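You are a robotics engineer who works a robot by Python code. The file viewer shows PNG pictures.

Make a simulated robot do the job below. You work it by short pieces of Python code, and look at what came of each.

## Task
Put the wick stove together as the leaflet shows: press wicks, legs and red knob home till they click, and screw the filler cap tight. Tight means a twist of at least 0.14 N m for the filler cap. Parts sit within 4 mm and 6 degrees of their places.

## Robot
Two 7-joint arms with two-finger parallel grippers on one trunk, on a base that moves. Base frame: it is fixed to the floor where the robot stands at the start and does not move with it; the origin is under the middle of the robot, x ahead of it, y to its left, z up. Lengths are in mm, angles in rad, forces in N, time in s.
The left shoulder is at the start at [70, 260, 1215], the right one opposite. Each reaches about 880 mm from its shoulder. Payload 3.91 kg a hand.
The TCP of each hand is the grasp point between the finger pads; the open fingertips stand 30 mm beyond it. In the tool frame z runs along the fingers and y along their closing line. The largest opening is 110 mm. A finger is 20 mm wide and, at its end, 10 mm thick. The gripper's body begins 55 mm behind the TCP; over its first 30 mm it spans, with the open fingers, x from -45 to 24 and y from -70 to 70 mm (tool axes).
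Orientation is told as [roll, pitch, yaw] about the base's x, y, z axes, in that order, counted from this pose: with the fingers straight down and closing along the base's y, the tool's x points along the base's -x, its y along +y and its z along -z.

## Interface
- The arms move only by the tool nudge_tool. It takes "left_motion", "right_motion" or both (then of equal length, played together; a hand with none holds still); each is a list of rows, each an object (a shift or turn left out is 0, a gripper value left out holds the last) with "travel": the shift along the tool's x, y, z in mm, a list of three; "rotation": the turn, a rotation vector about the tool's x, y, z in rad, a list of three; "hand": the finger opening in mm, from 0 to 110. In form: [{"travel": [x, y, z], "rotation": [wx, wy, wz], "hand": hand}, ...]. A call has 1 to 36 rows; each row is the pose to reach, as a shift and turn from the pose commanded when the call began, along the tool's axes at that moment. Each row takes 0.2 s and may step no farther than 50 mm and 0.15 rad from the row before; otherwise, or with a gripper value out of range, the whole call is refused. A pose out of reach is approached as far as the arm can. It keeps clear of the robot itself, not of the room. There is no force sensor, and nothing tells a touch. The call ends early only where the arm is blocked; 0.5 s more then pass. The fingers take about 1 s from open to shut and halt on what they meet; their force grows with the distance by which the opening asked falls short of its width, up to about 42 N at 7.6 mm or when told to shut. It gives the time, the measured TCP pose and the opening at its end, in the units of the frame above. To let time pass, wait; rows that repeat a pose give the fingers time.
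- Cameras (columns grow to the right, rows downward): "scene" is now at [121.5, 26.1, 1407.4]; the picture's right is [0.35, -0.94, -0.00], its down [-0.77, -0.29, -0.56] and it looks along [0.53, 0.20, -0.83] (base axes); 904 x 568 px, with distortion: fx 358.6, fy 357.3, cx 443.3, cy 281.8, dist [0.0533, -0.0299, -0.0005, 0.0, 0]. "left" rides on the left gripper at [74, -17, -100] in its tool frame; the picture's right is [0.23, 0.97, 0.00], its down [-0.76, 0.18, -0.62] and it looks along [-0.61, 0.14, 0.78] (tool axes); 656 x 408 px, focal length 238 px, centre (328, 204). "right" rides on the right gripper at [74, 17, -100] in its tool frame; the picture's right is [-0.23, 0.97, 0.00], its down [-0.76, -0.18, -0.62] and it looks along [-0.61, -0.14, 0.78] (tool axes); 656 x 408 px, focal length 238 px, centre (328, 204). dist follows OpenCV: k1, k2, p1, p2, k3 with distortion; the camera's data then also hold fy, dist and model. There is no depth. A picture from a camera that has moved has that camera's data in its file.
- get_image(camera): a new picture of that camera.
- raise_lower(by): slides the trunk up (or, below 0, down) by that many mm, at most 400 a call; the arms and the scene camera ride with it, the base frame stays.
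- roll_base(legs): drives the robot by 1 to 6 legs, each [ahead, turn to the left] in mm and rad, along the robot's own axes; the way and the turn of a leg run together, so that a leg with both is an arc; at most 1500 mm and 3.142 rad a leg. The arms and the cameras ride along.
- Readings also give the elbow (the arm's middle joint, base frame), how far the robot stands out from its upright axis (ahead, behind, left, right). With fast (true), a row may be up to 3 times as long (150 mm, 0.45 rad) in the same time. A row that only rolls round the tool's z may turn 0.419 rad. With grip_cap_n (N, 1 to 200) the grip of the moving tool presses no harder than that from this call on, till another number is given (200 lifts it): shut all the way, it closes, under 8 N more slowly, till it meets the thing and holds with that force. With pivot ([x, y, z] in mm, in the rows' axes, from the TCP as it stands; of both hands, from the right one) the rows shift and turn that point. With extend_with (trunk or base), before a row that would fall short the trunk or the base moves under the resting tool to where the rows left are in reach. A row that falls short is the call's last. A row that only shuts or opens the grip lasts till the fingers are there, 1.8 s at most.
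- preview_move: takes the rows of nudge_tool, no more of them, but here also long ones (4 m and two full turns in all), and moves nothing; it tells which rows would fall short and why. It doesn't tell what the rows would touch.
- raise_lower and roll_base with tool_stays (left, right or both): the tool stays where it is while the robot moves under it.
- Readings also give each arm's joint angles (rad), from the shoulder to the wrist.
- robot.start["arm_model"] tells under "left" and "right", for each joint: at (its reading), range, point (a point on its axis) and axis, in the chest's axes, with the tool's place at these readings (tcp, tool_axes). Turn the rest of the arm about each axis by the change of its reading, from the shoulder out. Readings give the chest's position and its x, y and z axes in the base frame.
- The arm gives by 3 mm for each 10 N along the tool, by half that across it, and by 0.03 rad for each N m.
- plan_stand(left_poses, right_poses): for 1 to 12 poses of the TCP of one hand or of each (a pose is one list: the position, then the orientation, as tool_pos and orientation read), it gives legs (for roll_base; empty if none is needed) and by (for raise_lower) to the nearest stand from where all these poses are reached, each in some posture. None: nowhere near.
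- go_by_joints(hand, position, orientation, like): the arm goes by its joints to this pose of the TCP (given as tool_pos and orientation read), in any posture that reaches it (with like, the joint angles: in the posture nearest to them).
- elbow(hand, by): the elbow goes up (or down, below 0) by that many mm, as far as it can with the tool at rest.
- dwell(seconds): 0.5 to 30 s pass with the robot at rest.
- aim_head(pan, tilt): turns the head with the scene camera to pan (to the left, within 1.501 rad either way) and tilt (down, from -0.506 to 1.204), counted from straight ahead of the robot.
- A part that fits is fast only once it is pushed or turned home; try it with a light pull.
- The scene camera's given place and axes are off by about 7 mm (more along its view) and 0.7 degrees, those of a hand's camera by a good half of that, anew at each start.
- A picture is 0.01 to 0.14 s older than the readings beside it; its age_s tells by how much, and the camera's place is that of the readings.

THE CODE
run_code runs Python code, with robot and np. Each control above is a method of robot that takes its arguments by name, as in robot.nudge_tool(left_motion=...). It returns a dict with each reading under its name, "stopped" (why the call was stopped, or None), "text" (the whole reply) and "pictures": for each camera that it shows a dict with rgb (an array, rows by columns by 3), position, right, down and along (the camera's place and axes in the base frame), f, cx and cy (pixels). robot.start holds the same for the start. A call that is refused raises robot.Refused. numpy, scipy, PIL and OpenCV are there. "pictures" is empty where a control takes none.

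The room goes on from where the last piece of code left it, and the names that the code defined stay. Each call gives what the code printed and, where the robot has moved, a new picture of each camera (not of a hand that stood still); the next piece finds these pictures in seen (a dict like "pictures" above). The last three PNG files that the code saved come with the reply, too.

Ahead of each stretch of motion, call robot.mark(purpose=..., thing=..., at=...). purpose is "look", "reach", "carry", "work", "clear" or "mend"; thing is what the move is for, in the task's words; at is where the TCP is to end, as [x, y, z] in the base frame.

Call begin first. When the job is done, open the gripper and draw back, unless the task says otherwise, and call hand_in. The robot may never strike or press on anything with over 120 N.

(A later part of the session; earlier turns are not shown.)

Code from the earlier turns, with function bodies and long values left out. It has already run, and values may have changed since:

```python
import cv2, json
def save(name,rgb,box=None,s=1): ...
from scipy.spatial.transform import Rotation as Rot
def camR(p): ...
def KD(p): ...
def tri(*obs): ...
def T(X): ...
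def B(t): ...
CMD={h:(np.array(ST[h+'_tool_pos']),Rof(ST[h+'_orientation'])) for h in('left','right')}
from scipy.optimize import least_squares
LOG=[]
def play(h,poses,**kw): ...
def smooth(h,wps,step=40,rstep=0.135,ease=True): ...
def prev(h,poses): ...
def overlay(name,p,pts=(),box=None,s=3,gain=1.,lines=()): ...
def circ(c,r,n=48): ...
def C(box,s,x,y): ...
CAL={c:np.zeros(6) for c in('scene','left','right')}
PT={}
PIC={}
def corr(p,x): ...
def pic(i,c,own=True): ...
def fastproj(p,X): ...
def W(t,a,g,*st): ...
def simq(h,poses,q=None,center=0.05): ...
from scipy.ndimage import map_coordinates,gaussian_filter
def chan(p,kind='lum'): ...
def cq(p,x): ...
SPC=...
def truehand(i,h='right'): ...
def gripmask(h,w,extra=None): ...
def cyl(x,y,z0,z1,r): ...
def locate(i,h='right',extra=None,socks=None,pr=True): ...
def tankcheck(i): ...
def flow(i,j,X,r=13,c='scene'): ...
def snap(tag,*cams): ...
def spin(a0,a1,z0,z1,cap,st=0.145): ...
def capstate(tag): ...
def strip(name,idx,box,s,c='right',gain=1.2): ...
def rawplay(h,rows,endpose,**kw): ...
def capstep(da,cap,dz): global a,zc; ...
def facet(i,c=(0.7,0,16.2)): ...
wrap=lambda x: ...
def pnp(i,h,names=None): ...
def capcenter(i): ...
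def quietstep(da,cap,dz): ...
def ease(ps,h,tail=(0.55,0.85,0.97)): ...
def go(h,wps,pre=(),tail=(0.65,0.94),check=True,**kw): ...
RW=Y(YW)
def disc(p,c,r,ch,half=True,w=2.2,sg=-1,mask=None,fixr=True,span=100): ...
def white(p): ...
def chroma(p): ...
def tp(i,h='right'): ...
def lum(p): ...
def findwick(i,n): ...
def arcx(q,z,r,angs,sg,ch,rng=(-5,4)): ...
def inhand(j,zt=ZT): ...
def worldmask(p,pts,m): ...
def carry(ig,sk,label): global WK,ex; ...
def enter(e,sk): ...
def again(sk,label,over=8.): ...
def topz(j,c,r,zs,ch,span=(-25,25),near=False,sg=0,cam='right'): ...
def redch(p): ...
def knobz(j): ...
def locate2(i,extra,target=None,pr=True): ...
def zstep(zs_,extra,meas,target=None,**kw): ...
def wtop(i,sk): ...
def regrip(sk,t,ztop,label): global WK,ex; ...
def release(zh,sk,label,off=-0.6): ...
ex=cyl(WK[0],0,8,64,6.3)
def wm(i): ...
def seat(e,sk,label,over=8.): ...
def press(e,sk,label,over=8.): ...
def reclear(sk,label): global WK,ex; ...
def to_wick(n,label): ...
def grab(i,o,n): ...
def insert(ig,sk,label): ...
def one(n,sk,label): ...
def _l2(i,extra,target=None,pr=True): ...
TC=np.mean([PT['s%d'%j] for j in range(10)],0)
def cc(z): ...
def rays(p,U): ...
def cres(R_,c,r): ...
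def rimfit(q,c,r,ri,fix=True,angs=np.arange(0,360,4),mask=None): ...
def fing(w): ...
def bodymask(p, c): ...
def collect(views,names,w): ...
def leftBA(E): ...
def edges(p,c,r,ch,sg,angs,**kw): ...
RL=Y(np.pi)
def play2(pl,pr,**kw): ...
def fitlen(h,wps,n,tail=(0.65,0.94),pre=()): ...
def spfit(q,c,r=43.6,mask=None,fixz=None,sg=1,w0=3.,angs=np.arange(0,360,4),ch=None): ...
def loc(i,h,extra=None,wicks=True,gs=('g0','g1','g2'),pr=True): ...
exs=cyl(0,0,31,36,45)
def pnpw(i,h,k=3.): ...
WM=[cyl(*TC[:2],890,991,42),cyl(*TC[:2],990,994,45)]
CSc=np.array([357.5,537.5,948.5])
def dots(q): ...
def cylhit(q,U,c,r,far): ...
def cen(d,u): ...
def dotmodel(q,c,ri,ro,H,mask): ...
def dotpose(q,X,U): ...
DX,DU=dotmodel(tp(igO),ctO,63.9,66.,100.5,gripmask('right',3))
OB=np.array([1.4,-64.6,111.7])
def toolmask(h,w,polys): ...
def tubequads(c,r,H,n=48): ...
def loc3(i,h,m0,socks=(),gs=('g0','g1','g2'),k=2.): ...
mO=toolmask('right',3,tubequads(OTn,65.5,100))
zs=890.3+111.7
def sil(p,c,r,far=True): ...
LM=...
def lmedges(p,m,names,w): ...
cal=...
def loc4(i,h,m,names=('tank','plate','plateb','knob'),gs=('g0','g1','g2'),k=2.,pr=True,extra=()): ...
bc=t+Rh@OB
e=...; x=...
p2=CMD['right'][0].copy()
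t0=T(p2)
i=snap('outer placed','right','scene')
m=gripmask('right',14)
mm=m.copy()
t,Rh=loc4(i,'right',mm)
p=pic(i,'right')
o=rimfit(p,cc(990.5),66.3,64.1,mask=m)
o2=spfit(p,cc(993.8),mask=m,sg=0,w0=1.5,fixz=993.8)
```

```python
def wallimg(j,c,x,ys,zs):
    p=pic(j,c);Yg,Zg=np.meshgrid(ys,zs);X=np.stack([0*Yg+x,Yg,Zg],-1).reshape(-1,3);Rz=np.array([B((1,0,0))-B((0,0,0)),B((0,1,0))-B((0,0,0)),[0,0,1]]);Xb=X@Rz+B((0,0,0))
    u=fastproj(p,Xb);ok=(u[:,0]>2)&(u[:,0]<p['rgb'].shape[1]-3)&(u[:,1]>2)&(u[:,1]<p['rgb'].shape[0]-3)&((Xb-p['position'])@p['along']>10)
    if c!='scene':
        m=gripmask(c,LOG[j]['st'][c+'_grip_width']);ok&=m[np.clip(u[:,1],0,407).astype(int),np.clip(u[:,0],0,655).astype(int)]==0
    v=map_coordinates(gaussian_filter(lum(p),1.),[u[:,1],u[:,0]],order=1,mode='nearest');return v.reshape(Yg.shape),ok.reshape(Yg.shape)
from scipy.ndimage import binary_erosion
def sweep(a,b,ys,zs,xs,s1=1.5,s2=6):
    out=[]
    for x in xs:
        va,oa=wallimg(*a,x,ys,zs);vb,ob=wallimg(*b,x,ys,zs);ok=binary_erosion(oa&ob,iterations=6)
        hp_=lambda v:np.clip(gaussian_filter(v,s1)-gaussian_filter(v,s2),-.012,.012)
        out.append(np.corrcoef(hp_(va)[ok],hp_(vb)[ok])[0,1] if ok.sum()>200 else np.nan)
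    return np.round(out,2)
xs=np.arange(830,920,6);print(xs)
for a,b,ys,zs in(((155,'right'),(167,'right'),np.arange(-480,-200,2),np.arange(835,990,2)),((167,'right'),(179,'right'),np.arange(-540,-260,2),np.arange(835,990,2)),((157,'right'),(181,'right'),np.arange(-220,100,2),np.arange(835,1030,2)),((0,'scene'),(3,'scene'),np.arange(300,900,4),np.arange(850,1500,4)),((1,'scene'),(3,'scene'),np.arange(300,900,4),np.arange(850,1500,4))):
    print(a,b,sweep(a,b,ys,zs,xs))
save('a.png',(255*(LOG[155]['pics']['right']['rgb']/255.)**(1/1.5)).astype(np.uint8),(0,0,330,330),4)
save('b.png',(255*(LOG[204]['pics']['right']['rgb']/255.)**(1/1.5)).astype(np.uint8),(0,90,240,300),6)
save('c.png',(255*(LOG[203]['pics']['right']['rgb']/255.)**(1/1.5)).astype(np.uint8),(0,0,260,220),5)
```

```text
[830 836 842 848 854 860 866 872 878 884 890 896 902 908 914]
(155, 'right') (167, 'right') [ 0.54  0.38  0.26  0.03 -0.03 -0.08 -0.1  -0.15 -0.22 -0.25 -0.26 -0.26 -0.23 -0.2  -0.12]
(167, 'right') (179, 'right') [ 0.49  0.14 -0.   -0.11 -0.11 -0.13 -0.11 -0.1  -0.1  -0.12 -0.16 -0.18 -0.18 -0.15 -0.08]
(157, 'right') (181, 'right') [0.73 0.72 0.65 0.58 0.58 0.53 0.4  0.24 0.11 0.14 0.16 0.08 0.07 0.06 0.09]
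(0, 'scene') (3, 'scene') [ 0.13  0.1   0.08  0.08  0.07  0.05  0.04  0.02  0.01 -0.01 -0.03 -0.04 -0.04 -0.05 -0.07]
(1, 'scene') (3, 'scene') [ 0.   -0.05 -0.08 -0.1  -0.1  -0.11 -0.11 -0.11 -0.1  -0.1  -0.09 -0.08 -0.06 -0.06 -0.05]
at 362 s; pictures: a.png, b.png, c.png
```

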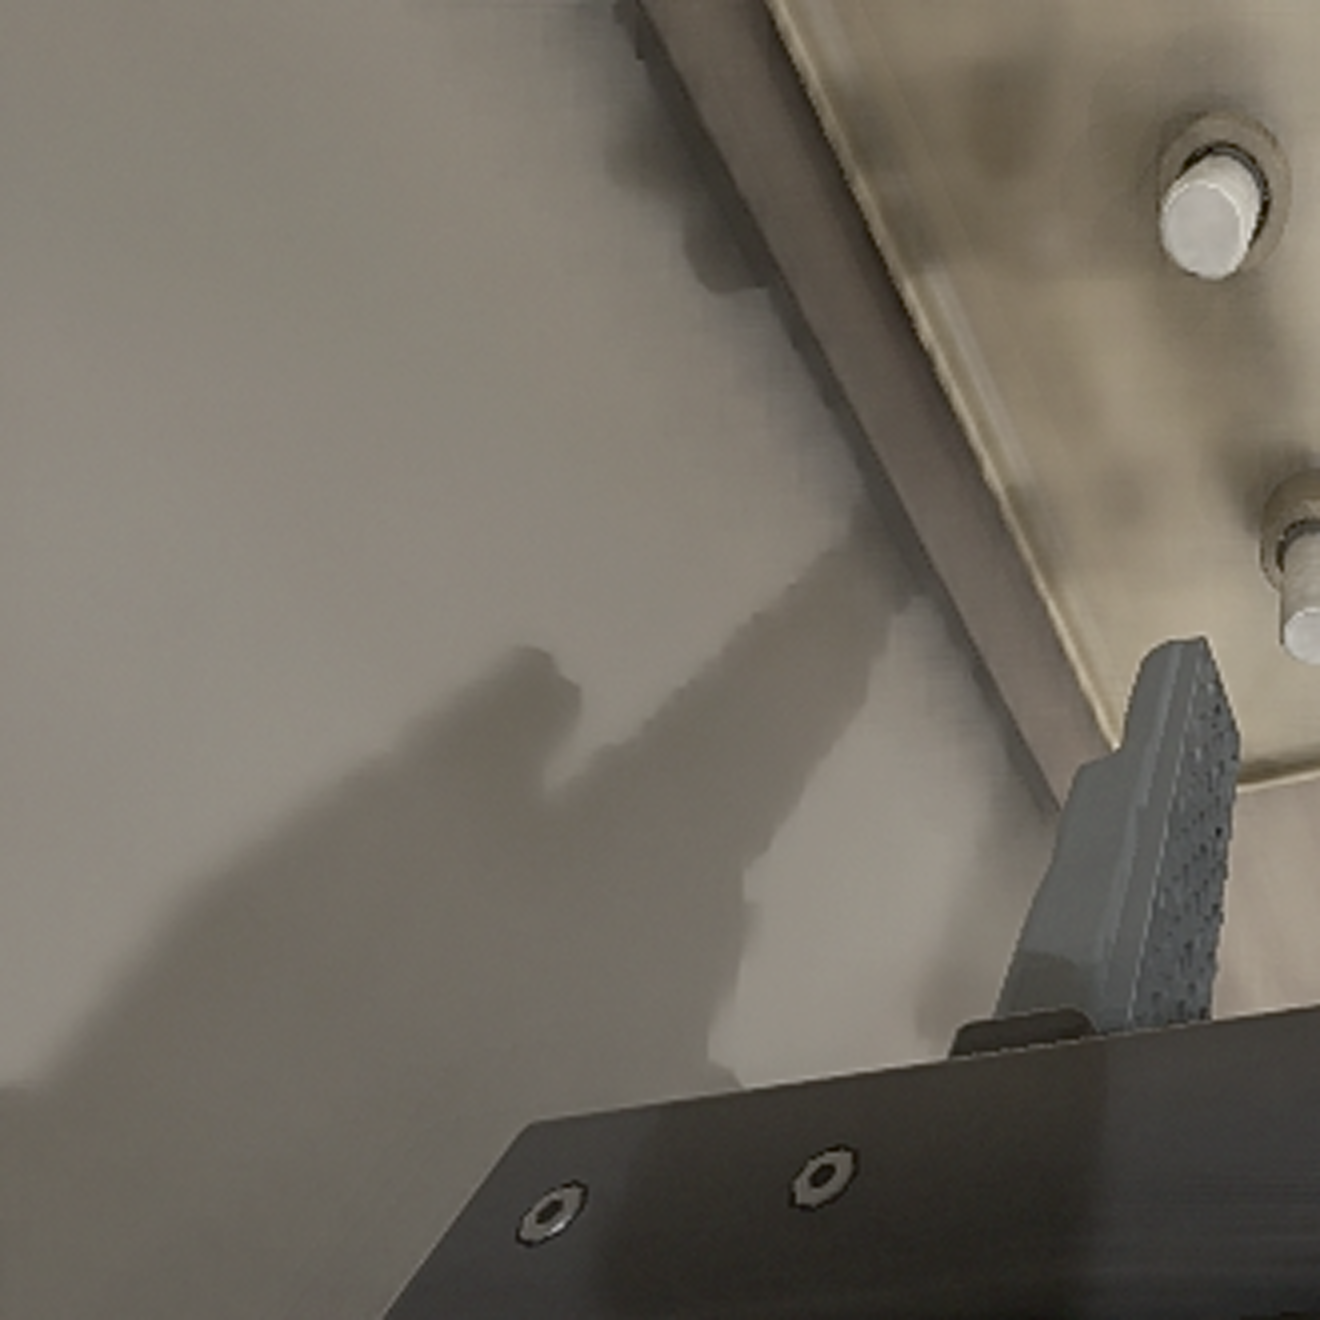

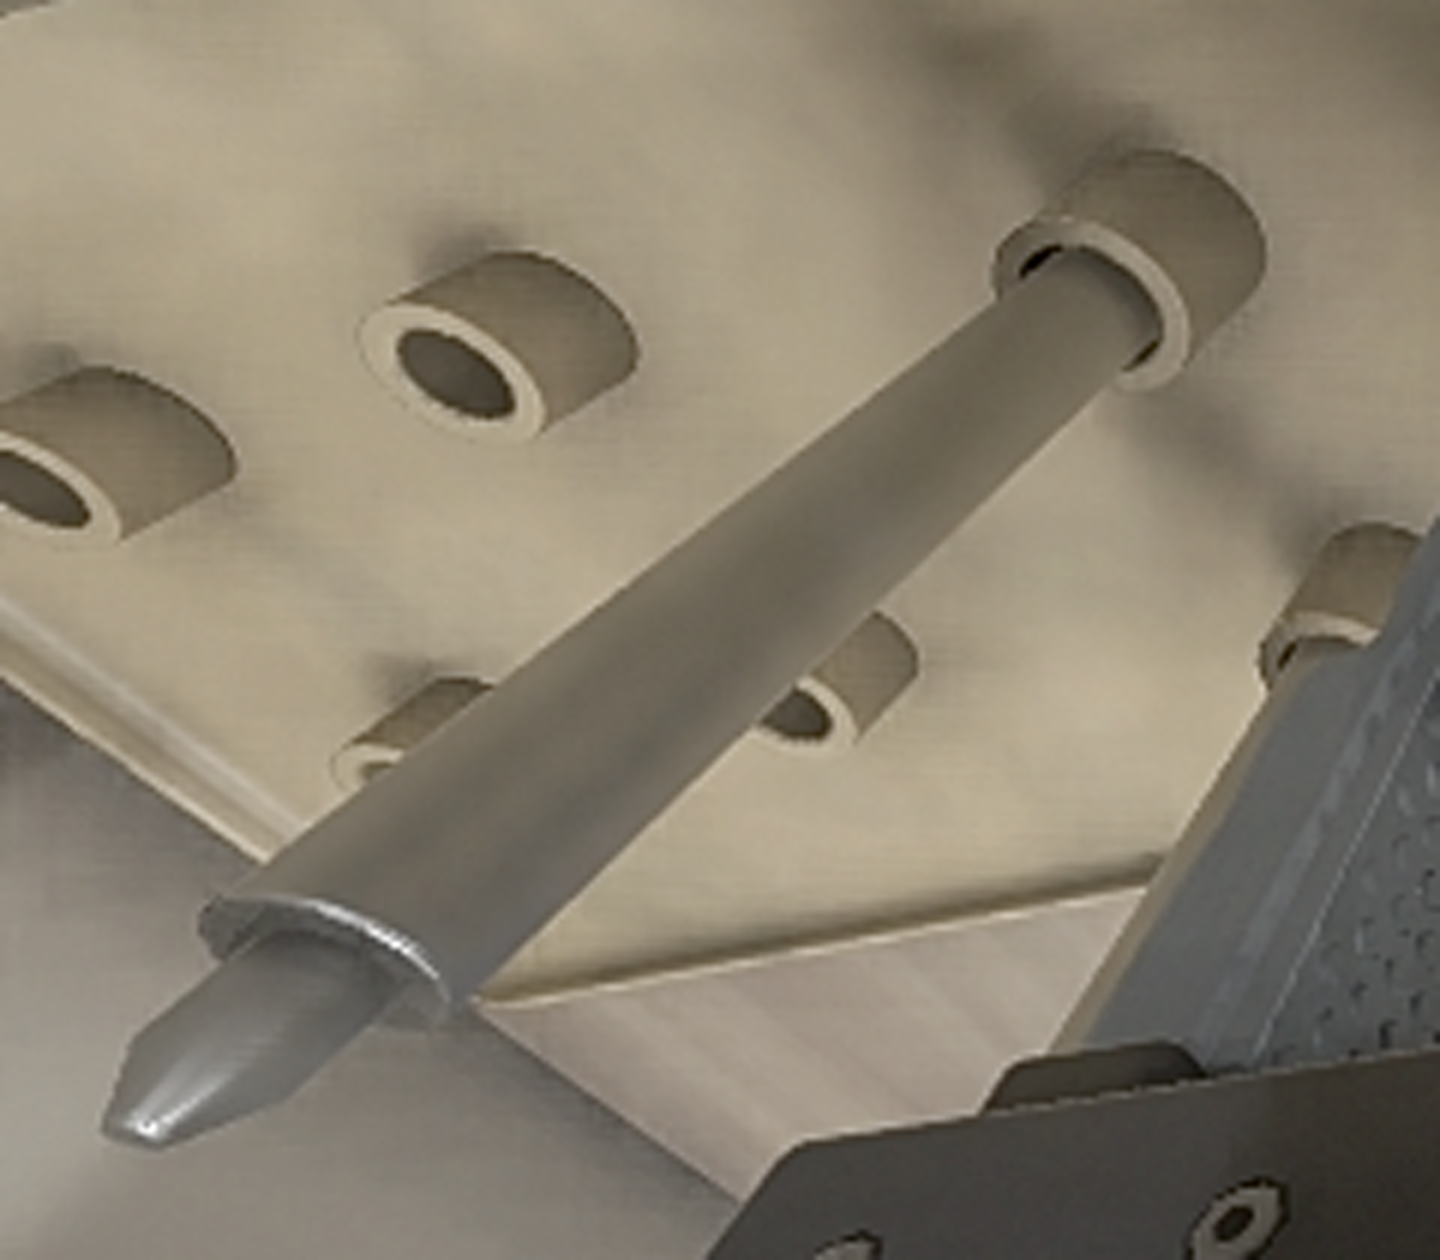

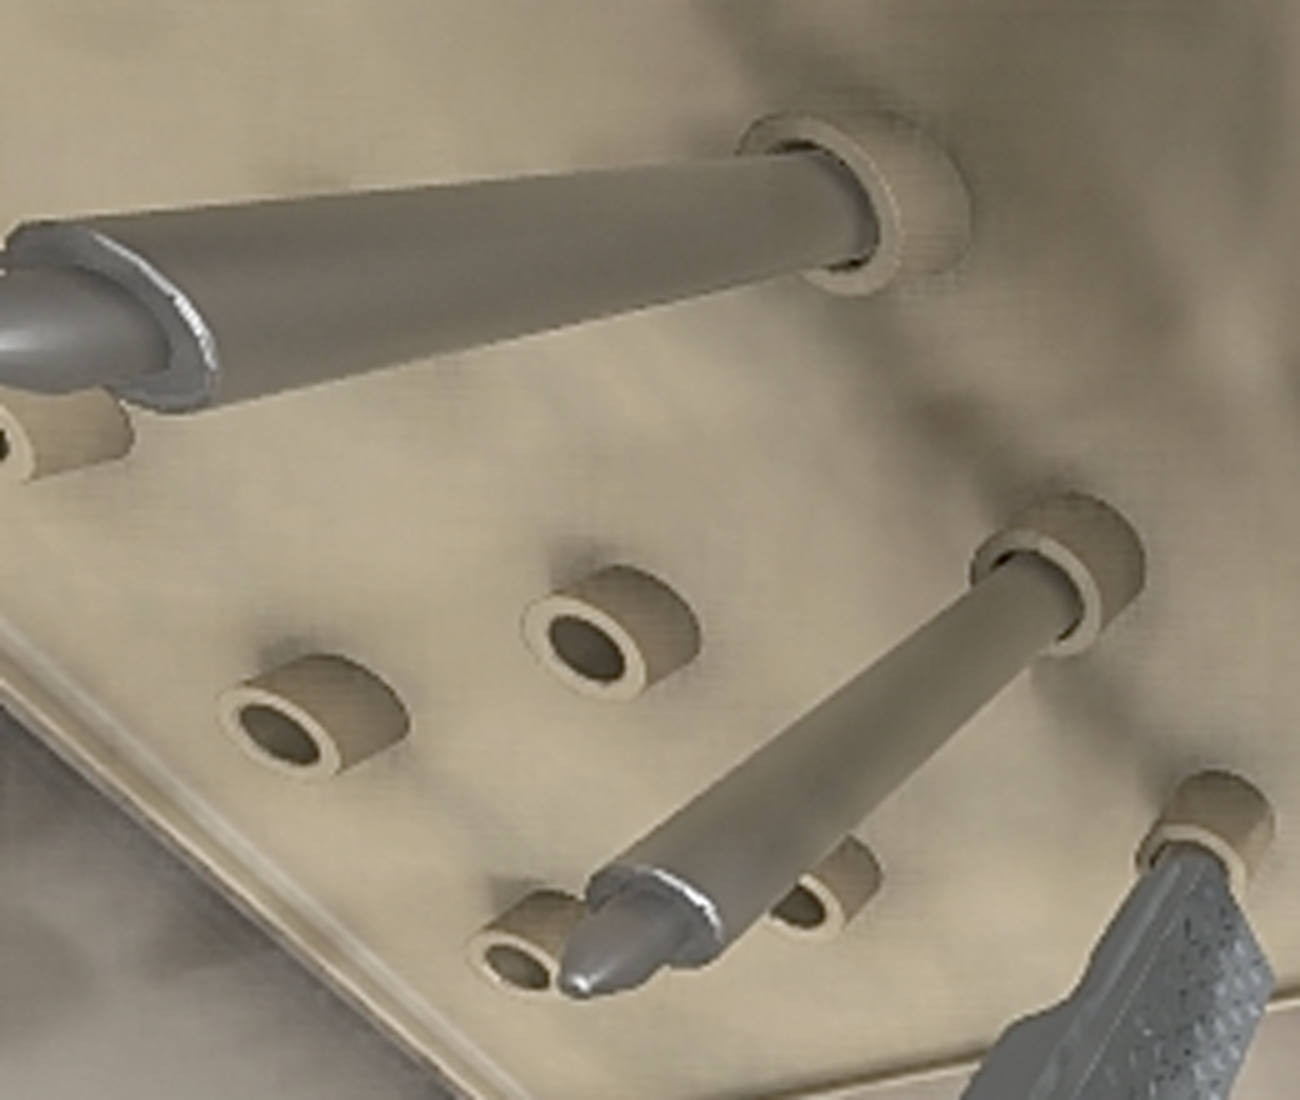

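```python
p=pic(209,'scene')
def wl(x,z,y0=-2000,y1=2000): return np.array([B((x,y,z)) for y in np.linspace(y0,y1,60)])
overlay('a.png',p,lines=[wl(848,0,-2500,-600),wl(900,0,-2500,-600),wl(848,823,-700,700)],box=(560,150,904,400),s=4,gain=1.8)
overlay('b.png',pic(1,'scene'),lines=[wl(848,0,-2200,-600),wl(900,0,-2200,-600),wl(848,823,-700,700),wl(848,0,600,2000)],s=1.7,gain=1.6)
overlay('c.png',pic(222,'right'),lines=[circ(cc(1011.8),7.5),circ(cc(993.8),8.5),circ(cc(993.8),43.6),circ(cc(990.3),43.6)],box=(160,90,320,230),s=7,gain=1.8)
```

```text
at 362 s; pictures: a.png, b.png, c.png
```

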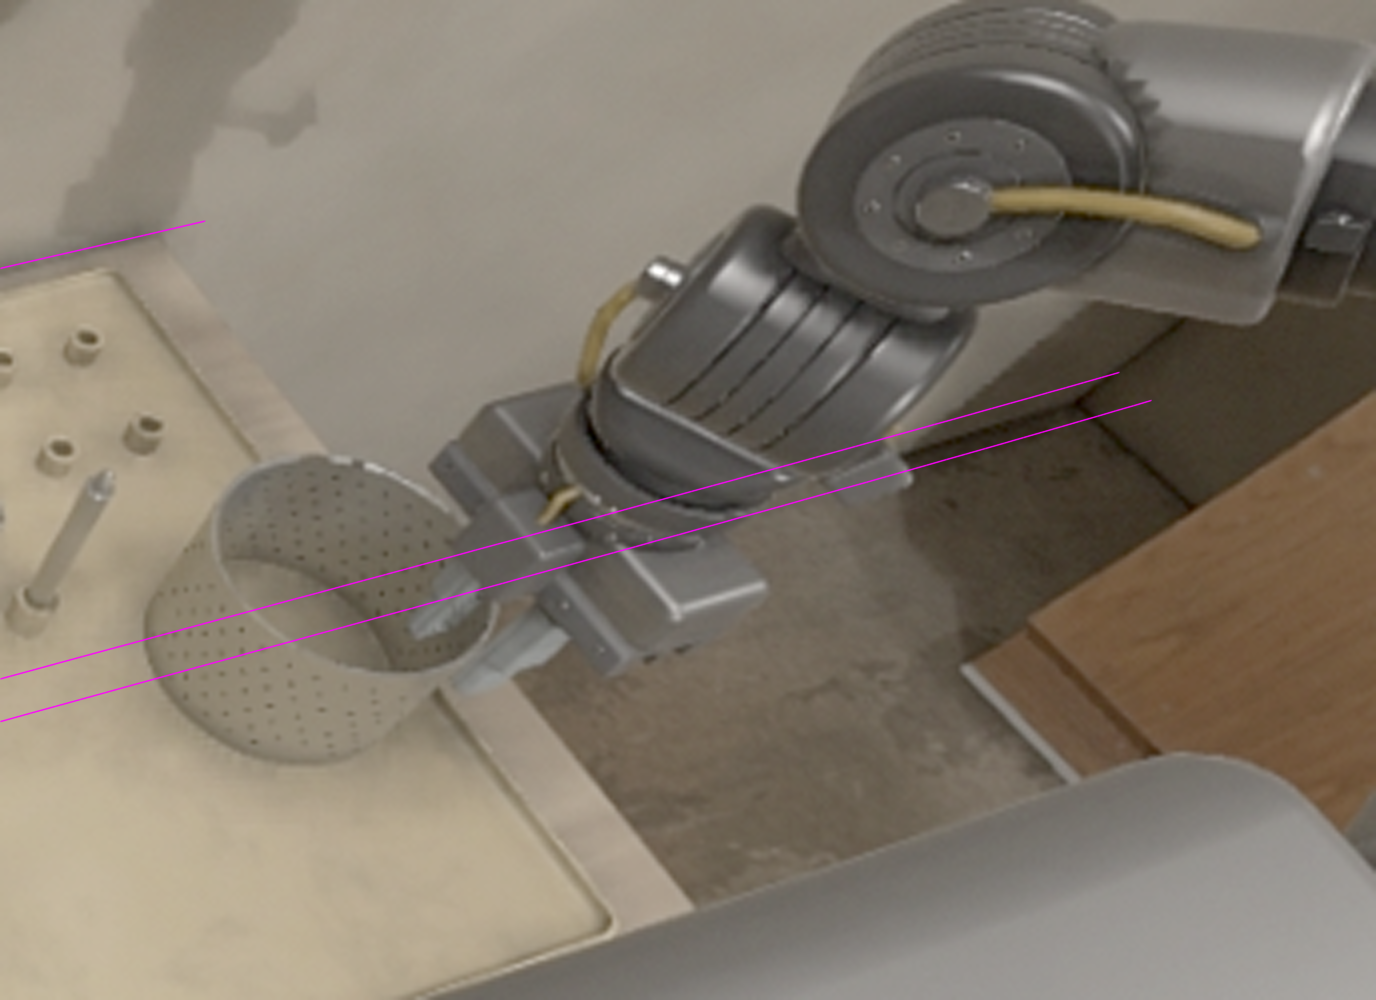

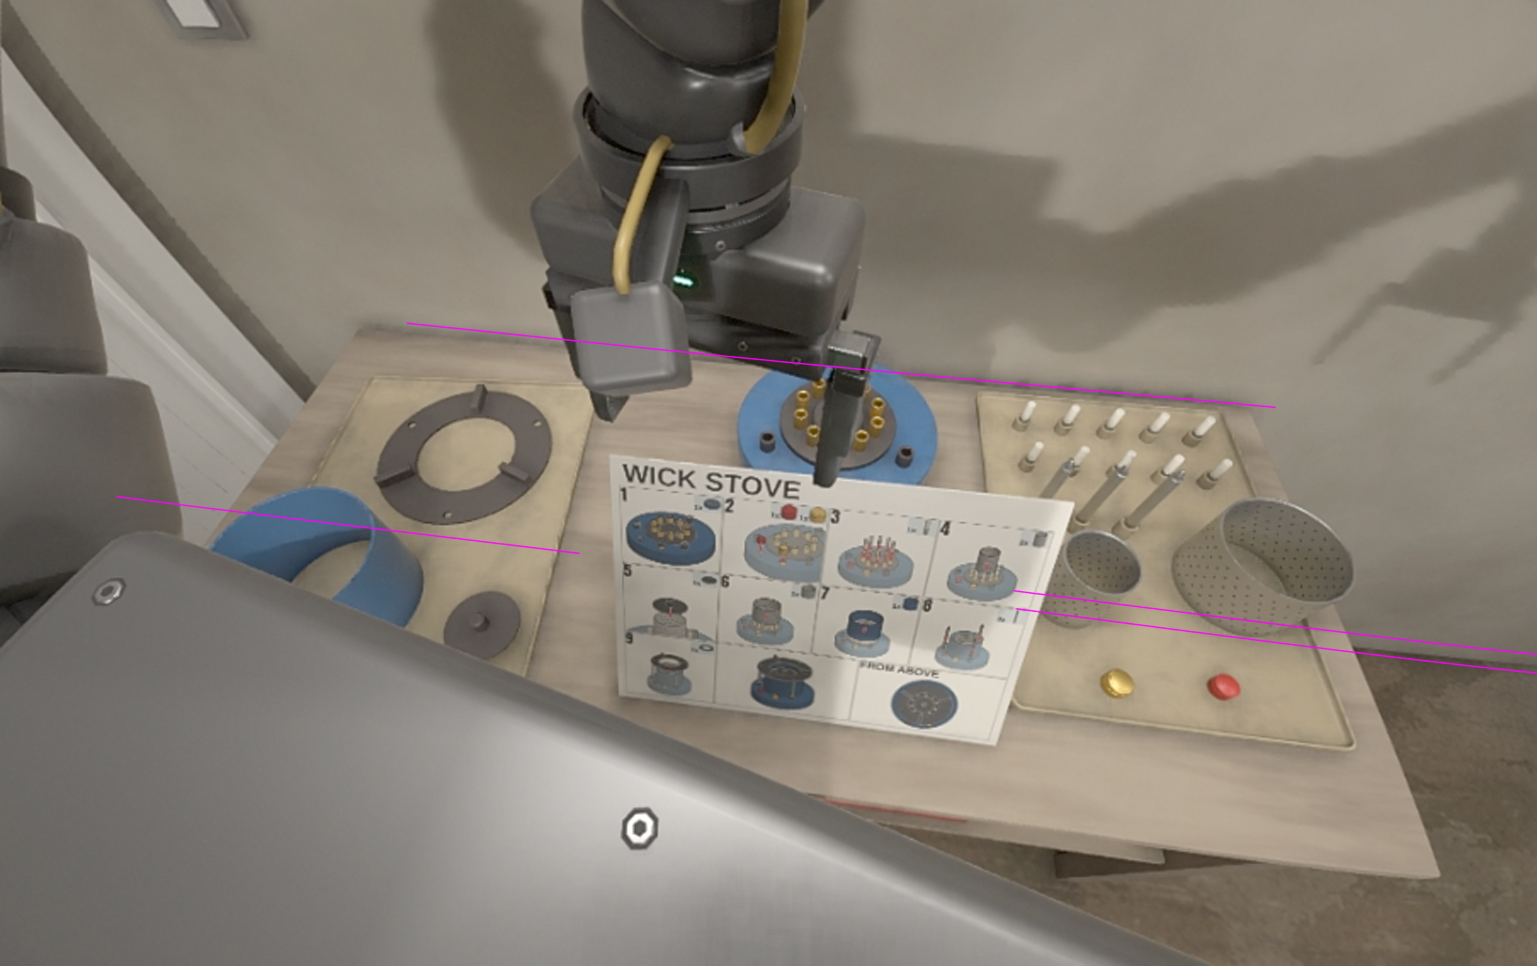

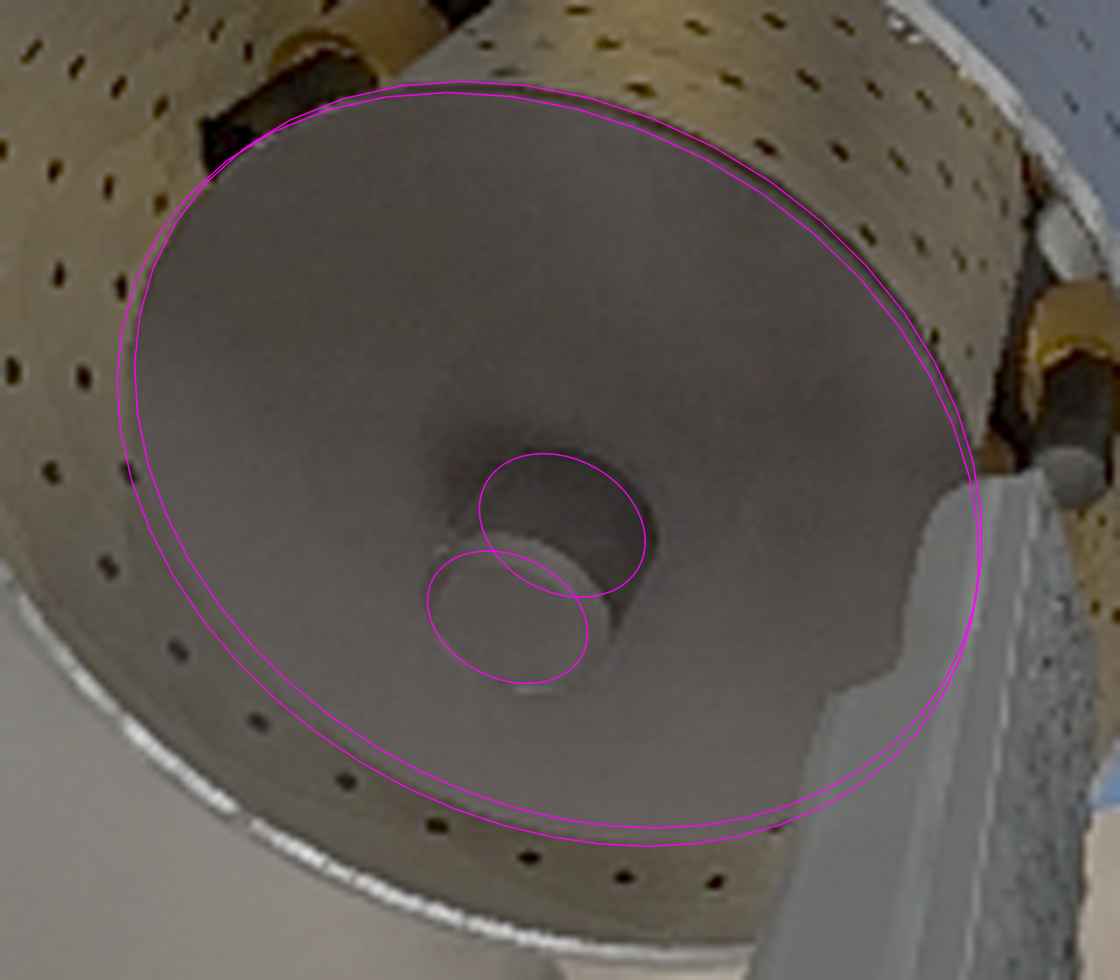

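```python
sh,res=tri((pic(204,'right'),C((0,90),6,323,960)),(pic(203,'right'),C((0,0),5,654,918)));print('shoulder',T(sh),res)
tp_,res=tri((pic(204,'right'),C((0,90),6,135,1135)),(pic(203,'right'),C((0,0),5,578,990)));print('tip',T(tp_),res,T(PT['l1']))
def legl(c,zs,R=6.5,r=4,zt=967.5): return [circ(np.r_[c[:2],zs],R),circ(np.r_[c[:2],zs],r),circ(np.r_[c[:2],zt-7],r),circ(np.r_[c[:2],zt],1.3),circ(np.r_[c[:2],846],R),circ(np.r_[c[:2],846],10.5)]
overlay('a.png',pic(204,'right'),lines=legl(PT['l1'],952.5),box=(0,90,240,300),s=6,gain=1.4)
overlay('b.png',pic(161,'right'),lines=legl(PT['l1'],952.5)+legl(PT['l2'],952.5)+legl(PT['l0'],952.5),box=(356,0,656,260),s=4.5,gain=1.4)
for yaw,tt in((1.047,(624.4,-131.8,1040)),(1.047,(624.4,-131.8,1000)),(0.,(782.9,-40.4,1040)),(0.,(782.9,-40.4,1000)),(5.06,(624.5,51.2,1000))):
    ps=smooth('right',[W(tt,np.pi/2+(yaw-np.pi/2)/2,20),W(np.array(tt)+[0,0,.1],yaw,20)],step=45);o_=simq('right',ps)[-1];print(yaw,tt,o_[0].round(2),o_[1],o_[3].round(0),prev('right',ps)[:200] if len(ps)<=36 else len(ps))
```

```text
shoulder [ 588.05 -365.59  955.57] [0.7, 0.7]
tip [ 586.98 -365.38  969.24] [0.7, 0.7] [ 586.1  -366.    967.52]
1.047 (624.4, -131.8, 1040) [ 1.74  0.26 -1.98  1.85 -1.18  0.06  2.09] 0.00933578821109695 [ 582. -346. 1394.] every row is in reach
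1.047 (624.4, -131.8, 1000) [ 1.64  0.26 -1.97  1.79 -1.18 -0.02  2.04] 0.009593477300833242 [ 586. -345. 1356.] every row is in reach
0.0 (782.9, -40.4, 1040) [ 1.6  -0.25 -2.03  0.54 -1.34  0.41  2.41] 0.07114646490919174 [ 572. -155. 1338.] every row is in reach
0.0 (782.9, -40.4, 1000) [ 1.52 -0.29 -2.12  0.46 -1.27  0.45  2.41] 0.019201563513193996 [ 567. -143. 1309.] every row is in reach
5.06 (624.5, 51.2, 1000) [ 1.65 -0.23 -2.01  1.36 -1.14  0.17 -1.88] 0.020271260994465058 [ 574. -162. 1357.] right hand would fall short: row 24, 25, 26 (row 24: joint 5, 7 at its end (1 is at the shoulder); short by 1.0 mm and 1.501 rad; another posture of the arm reaches the last pose; with extend_with the
at 362 s; pictures: scene, a.png, b.png
```

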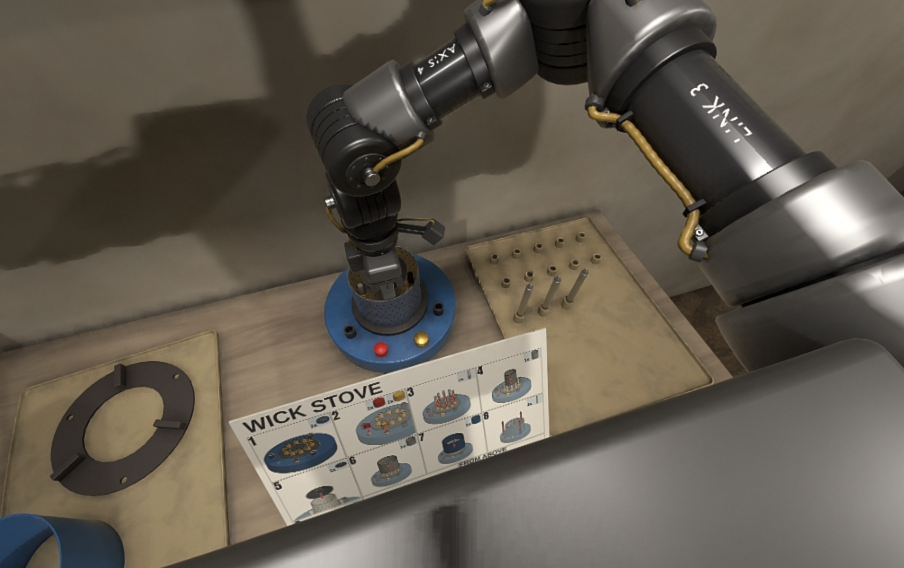

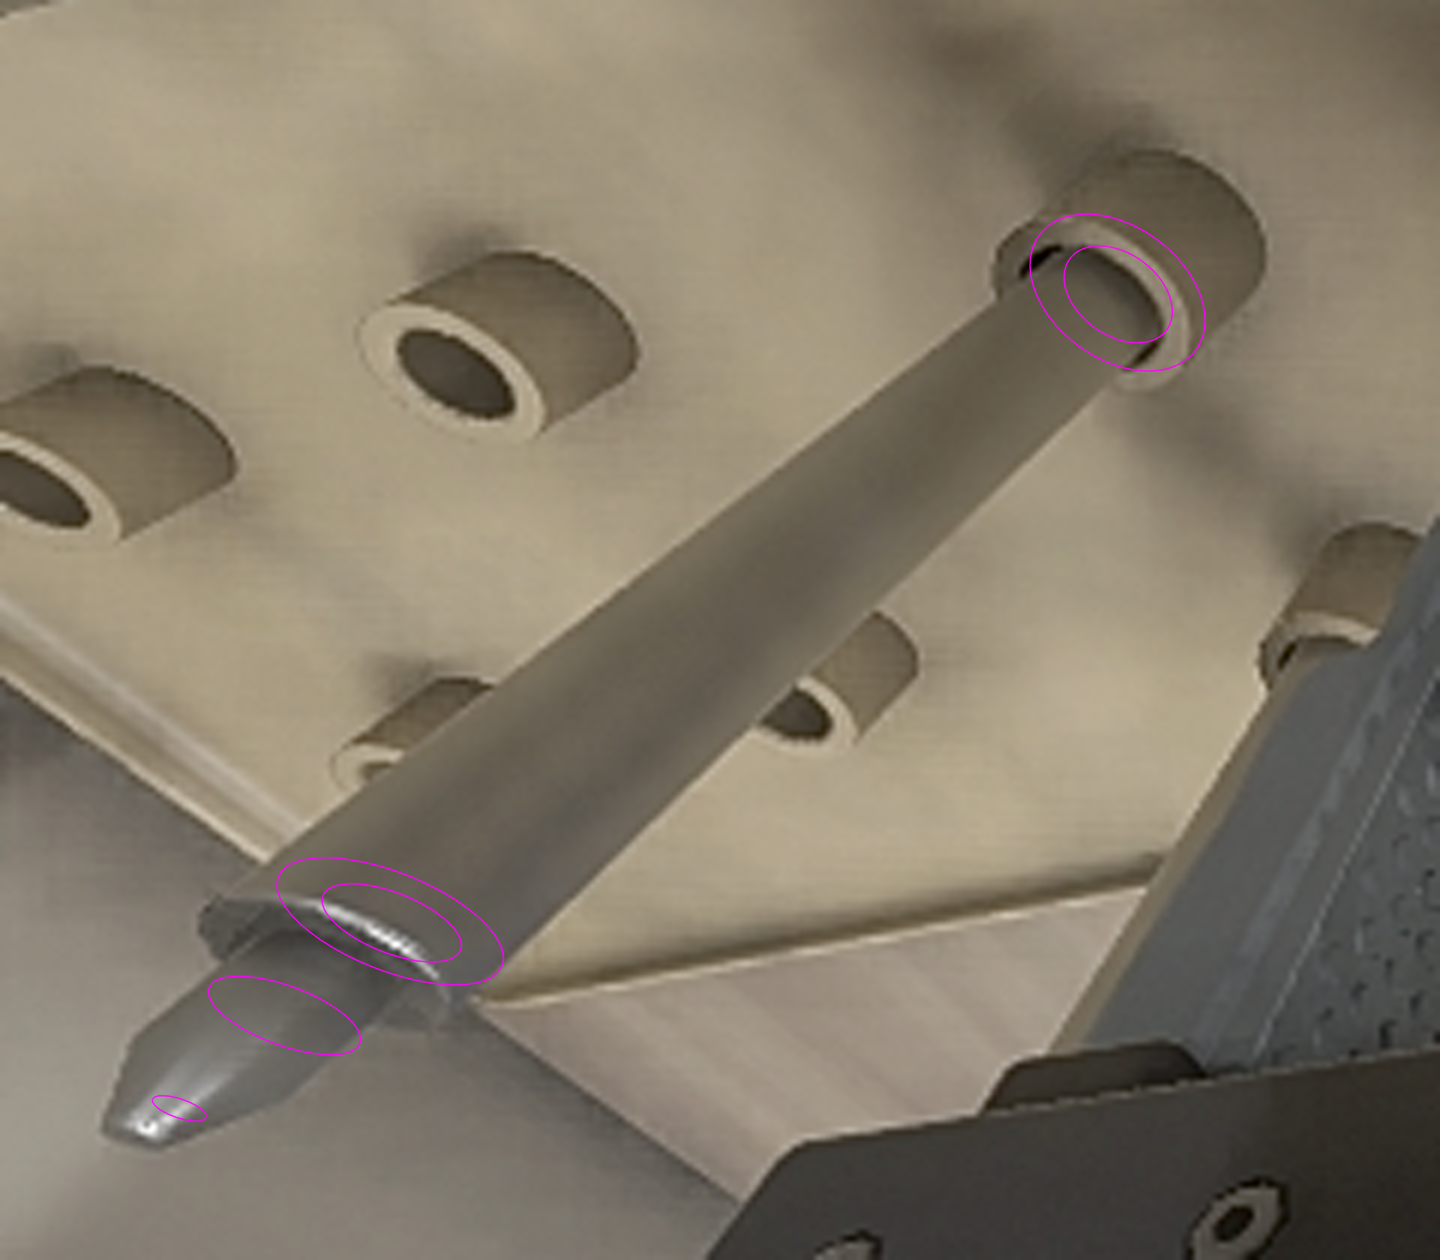

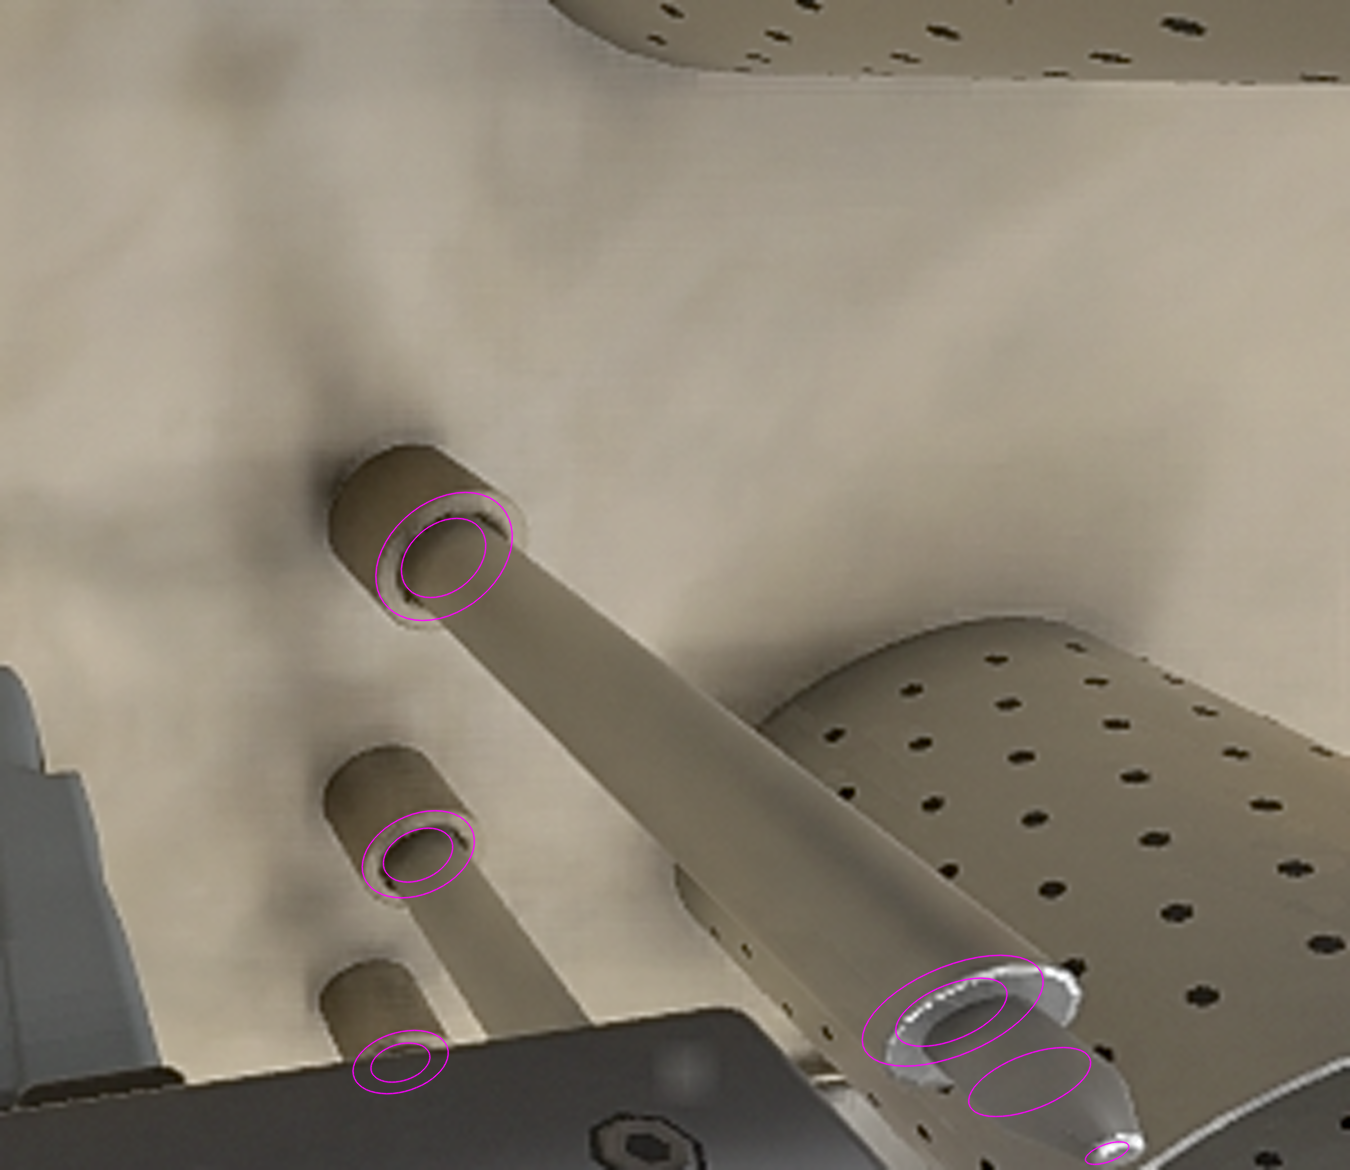

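```python
Y1=np.pi/3;L0=T(PT['l0']);t0=T(CMD['right'][0])
robot.mark(purpose='reach',thing='leg 1 (right hand waits over it)',at=[float(x) for x in B((L0[0],L0[1],1008))])
r=go('right',[W((t0[0]-2,t0[1]-70,1056),1.45,18),W((600,-220,1040),1.2,24),W((L0[0]+2,L0[1]+8,1018),Y1,28),W((L0[0]+1.5,L0[1],1008),Y1,28)],step=45)
i=snap('casing hover','left','right','scene');iC=i
p=pic(i,'left');m=gripmask('left',22);chm=chroma(p);c=B(CSc);r_,ri=86.,83.7
for it in range(3):
    w=3 if it==0 else 1.3
    Eo=edges(p,c,r_,chm,-1,sil(p,c,r_,True),w=w,mask=m,thr=.08);Ei=edges(p,c,ri,chm,1,np.arange(0,360,3),w=w,mask=m,thr=.12)
    cb=np.r_[c[:2],826.];Eb=edges(p,cb,ri,chm,1,sil(p,cb,ri,True),w=w,mask=m,thr=.1)
    Ro,Ri,Rb=rays(p,Eo),rays(p,Ei),rays(p,Eb)
    s=least_squares(lambda x:np.r_[cres(Ro,x[:3],x[3]),cres(Ri,x[:3],x[4]),cres(Rb,np.r_[x[:2],826.],x[4]),(x[2]-948.5)*.2],np.r_[c,r_,ri],loss='soft_l1',f_scale=.2);c,r_,ri=s.x[:3],s.x[3],s.x[4]
    print(T(c),r_,ri,len(Eo),len(Ei),len(Eb),np.median(np.abs(s.fun)))
t,Rh=truehand(i,'left');print('in tool',Rh.T@(c-t))
overlay('a.png',p,lines=[circ(c,r_,96),circ(c,ri,96),circ(np.r_[c[:2],826],r_,96),circ(np.r_[c[:2],826],ri,96)],box=(300,15,600,275),s=4.5,gain=1.4)
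```

```text
right T [ 584.89 -305.9  1009.1 ] err [-1.78 -0.23  1.1 ] rot [-1.99  3.75  0.8 ] w 28.1 t 364.7
log 223 hand by cam [356.28 622.54 990.84] d [-1.22  0.04 -0.16] rot [-3.61  3.74 -3.36]
hand by cam [ 584.15 -305.51 1008.05] d [-2.53  0.17  0.05] rot [-0.14  2.67  0.57]
[356.7  536.8  948.45] 86.39840065462863 83.81776797347304 72 44 43 0.2532851568267205
[356.67 536.8  948.65] 86.31821920195942 83.89629686529759 71 35 43 0.17699922167000892
[356.64 536.8  948.76] 86.28771152083874 83.94341587324509 71 36 43 0.1736725129573813
in tool [ 0.81 85.59 42.39]
at 365 s; pictures: scene, right, a.png
```

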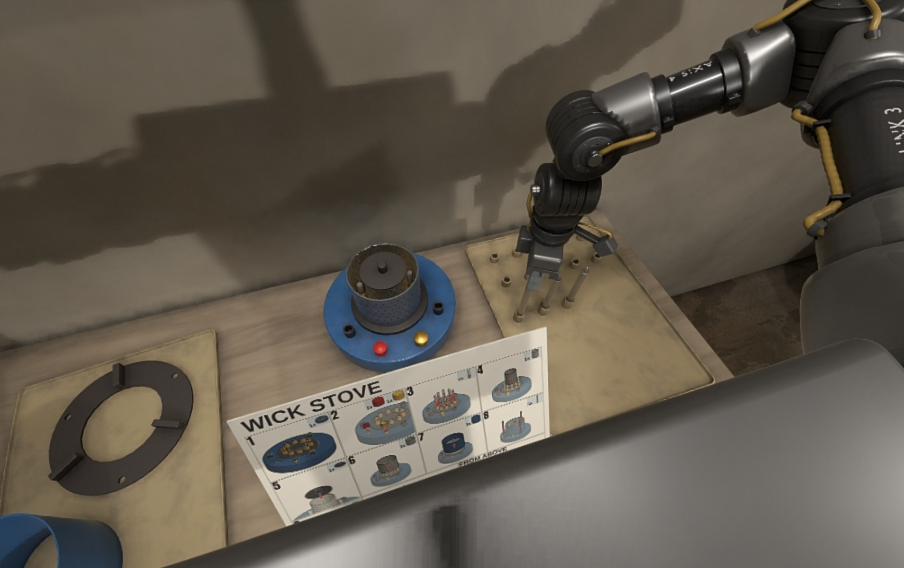

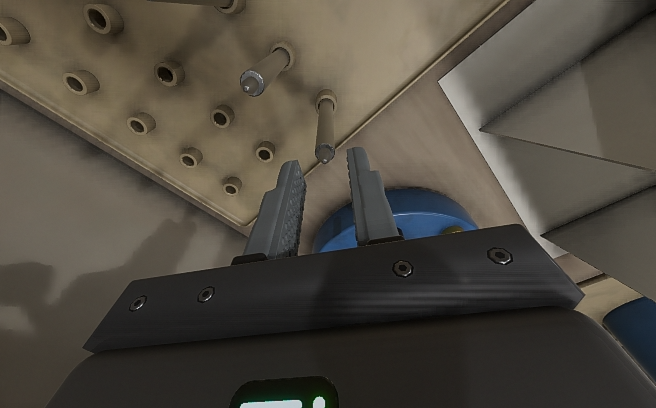

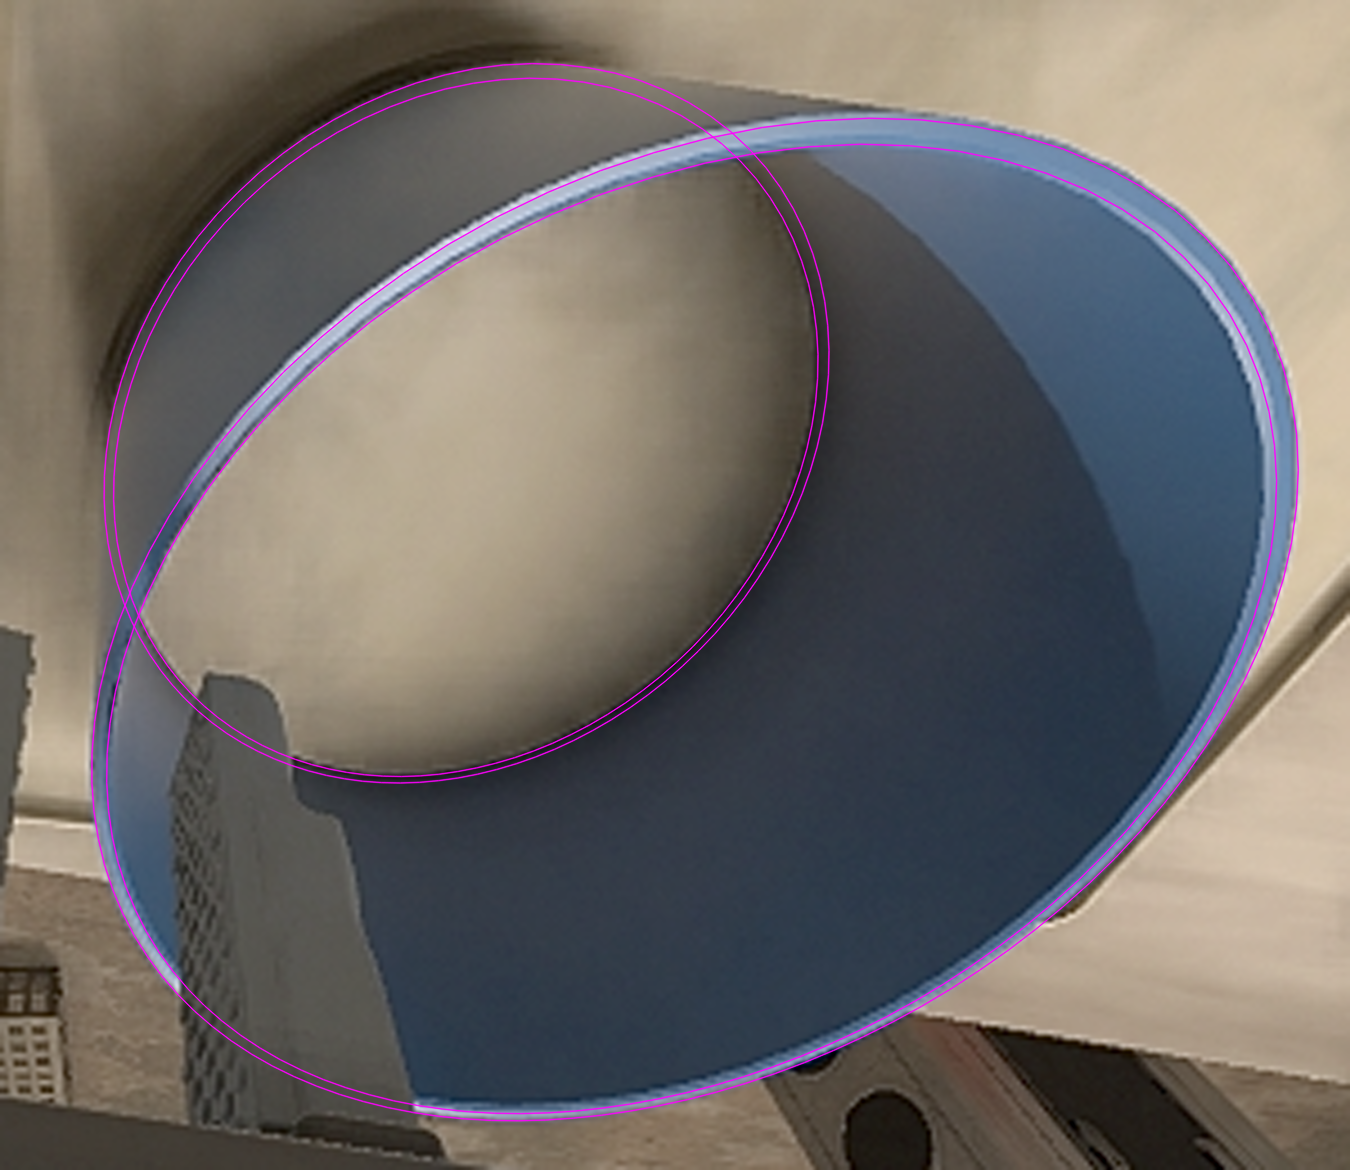

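```python
CSb=c.copy();gp=c+RL@[0,-84.7,0];p0=CMD['left'][0]+(gp-t)*[1,1,0]*.8
robot.mark(purpose='reach',thing='blue casing',at=[float(p0[0]),float(p0[1]),960.])
r=play('left',[(np.r_[p0[:2],z],RL,g) for z,g in ((980,20),(967,16),(961,13),(960,12),(960,0))],grip_cap_n=200)
ig=snap('casing grip','left');q=tp(ig,'left')
def tubefit(q,c,ax,ro,ri,H,m,ch=None,fixtilt=False):
    """tube in tool axes: top centre c, tilt ax (dx/dz,dy/dz)"""
    ch=chroma(q) if ch is None else ch;x=np.r_[c,ax]
    def frame(x):
        n=np.array([x[3],x[4],1.]);n/=np.linalg.norm(n);Rm=Rot.align_vectors([n],[[0,0,1]])[0].as_matrix()
        q2=dict(q);q2['position']=Rm.T@(q['position']-x[:3]);q2['right'],q2['down'],q2['along']=Rm.T@q['right'],Rm.T@q['down'],Rm.T@q['along'];return q2,Rm
    O=np.zeros(3);Bt=np.array([0,0,H])
    for it in range(3):
        w=3 if it==0 else 1.3;q2,Rm=frame(x)
        S=[(O,ro,edges(q2,O,ro,ch,0,sil(q2,O,ro,True),w=w,mask=m,thr=.08)),(O,ri,edges(q2,O,ri,ch,0,sil(q2,O,ri,False),w=w,mask=m,thr=.1)),(Bt,ri,edges(q2,Bt,ri,ch,0,sil(q2,Bt,ri,True),w=w,mask=m,thr=.1)),(Bt,ro,edges(q2,Bt,ro,ch,0,sil(q2,Bt,ro,False),w=w,mask=m,thr=.08))]
        S=[s_ for s_ in S if len(s_[2])>3];XN=[cv2.undistortPointsIter(np.array(e,float)[:,None],*KD(q),None,None,(3,50,1e-9))[:,0] for _,_,e in S]
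        def f(x,det=False):
            q2,Rm=frame(x);Rc=camR(q2);out=[cres((q2['position'],np.c_[xn,np.ones(len(xn))]@Rc),c_,r_) for (c_,r_,e),xn in zip(S,XN)]
            return [(len(o_),float(np.median(o_).round(2))) for o_ in out] if det else np.concatenate(out+[(x[3:]-ax)*(1000 if fixtilt else 5)])
        s=least_squares(f,x,loss='cauchy',f_scale=.25,x_scale=[1,1,1,.01,.01]);x=s.x
    q2,Rm=frame(x);print('tube top',x[:3],'tilt',x[3:]*1e3,'bottom',x[:3]+Rm@Bt,f(x,True),np.median(np.abs(s.fun)).round(2));return x,x[:3]+Rm@Bt,Rm
xC,CB,Rm=tubefit(q,np.array([0,84.7,11.3]),np.zeros(2),86.3,83.7,122.7,gripmask('left',3))
tl=lambda x,Rm,ro,ri,H:[circ((0,0,z),r_,96)@Rm.T+x[:3] for z in(0,H) for r_ in(ro,ri)]
overlay('a.png',q,lines=tl(xC,Rm,86.3,83.7,122.7),box=(290,15,656,310),s=3.6,gain=1.4)
```

```text
left T [358.59 622.79 960.2 ] err [0.8  1.13 0.2 ] rot [-0.22  0.97  1.59] w 2.3 t 366.4
log 224 hand by cam [356.49 622.46 960.53] d [-1.3   0.8   0.53] rot [1.71 0.78 1.29]
tube top [ 0.14 83.68 10.8 ] tilt [3.04 2.38] bottom [  0.52  83.97 133.5 ] [(45, -0.16), (19, -0.14), (44, 0.11), (29, 0.23)] 0.21
at 366 s; pictures: scene, left, a.png
```

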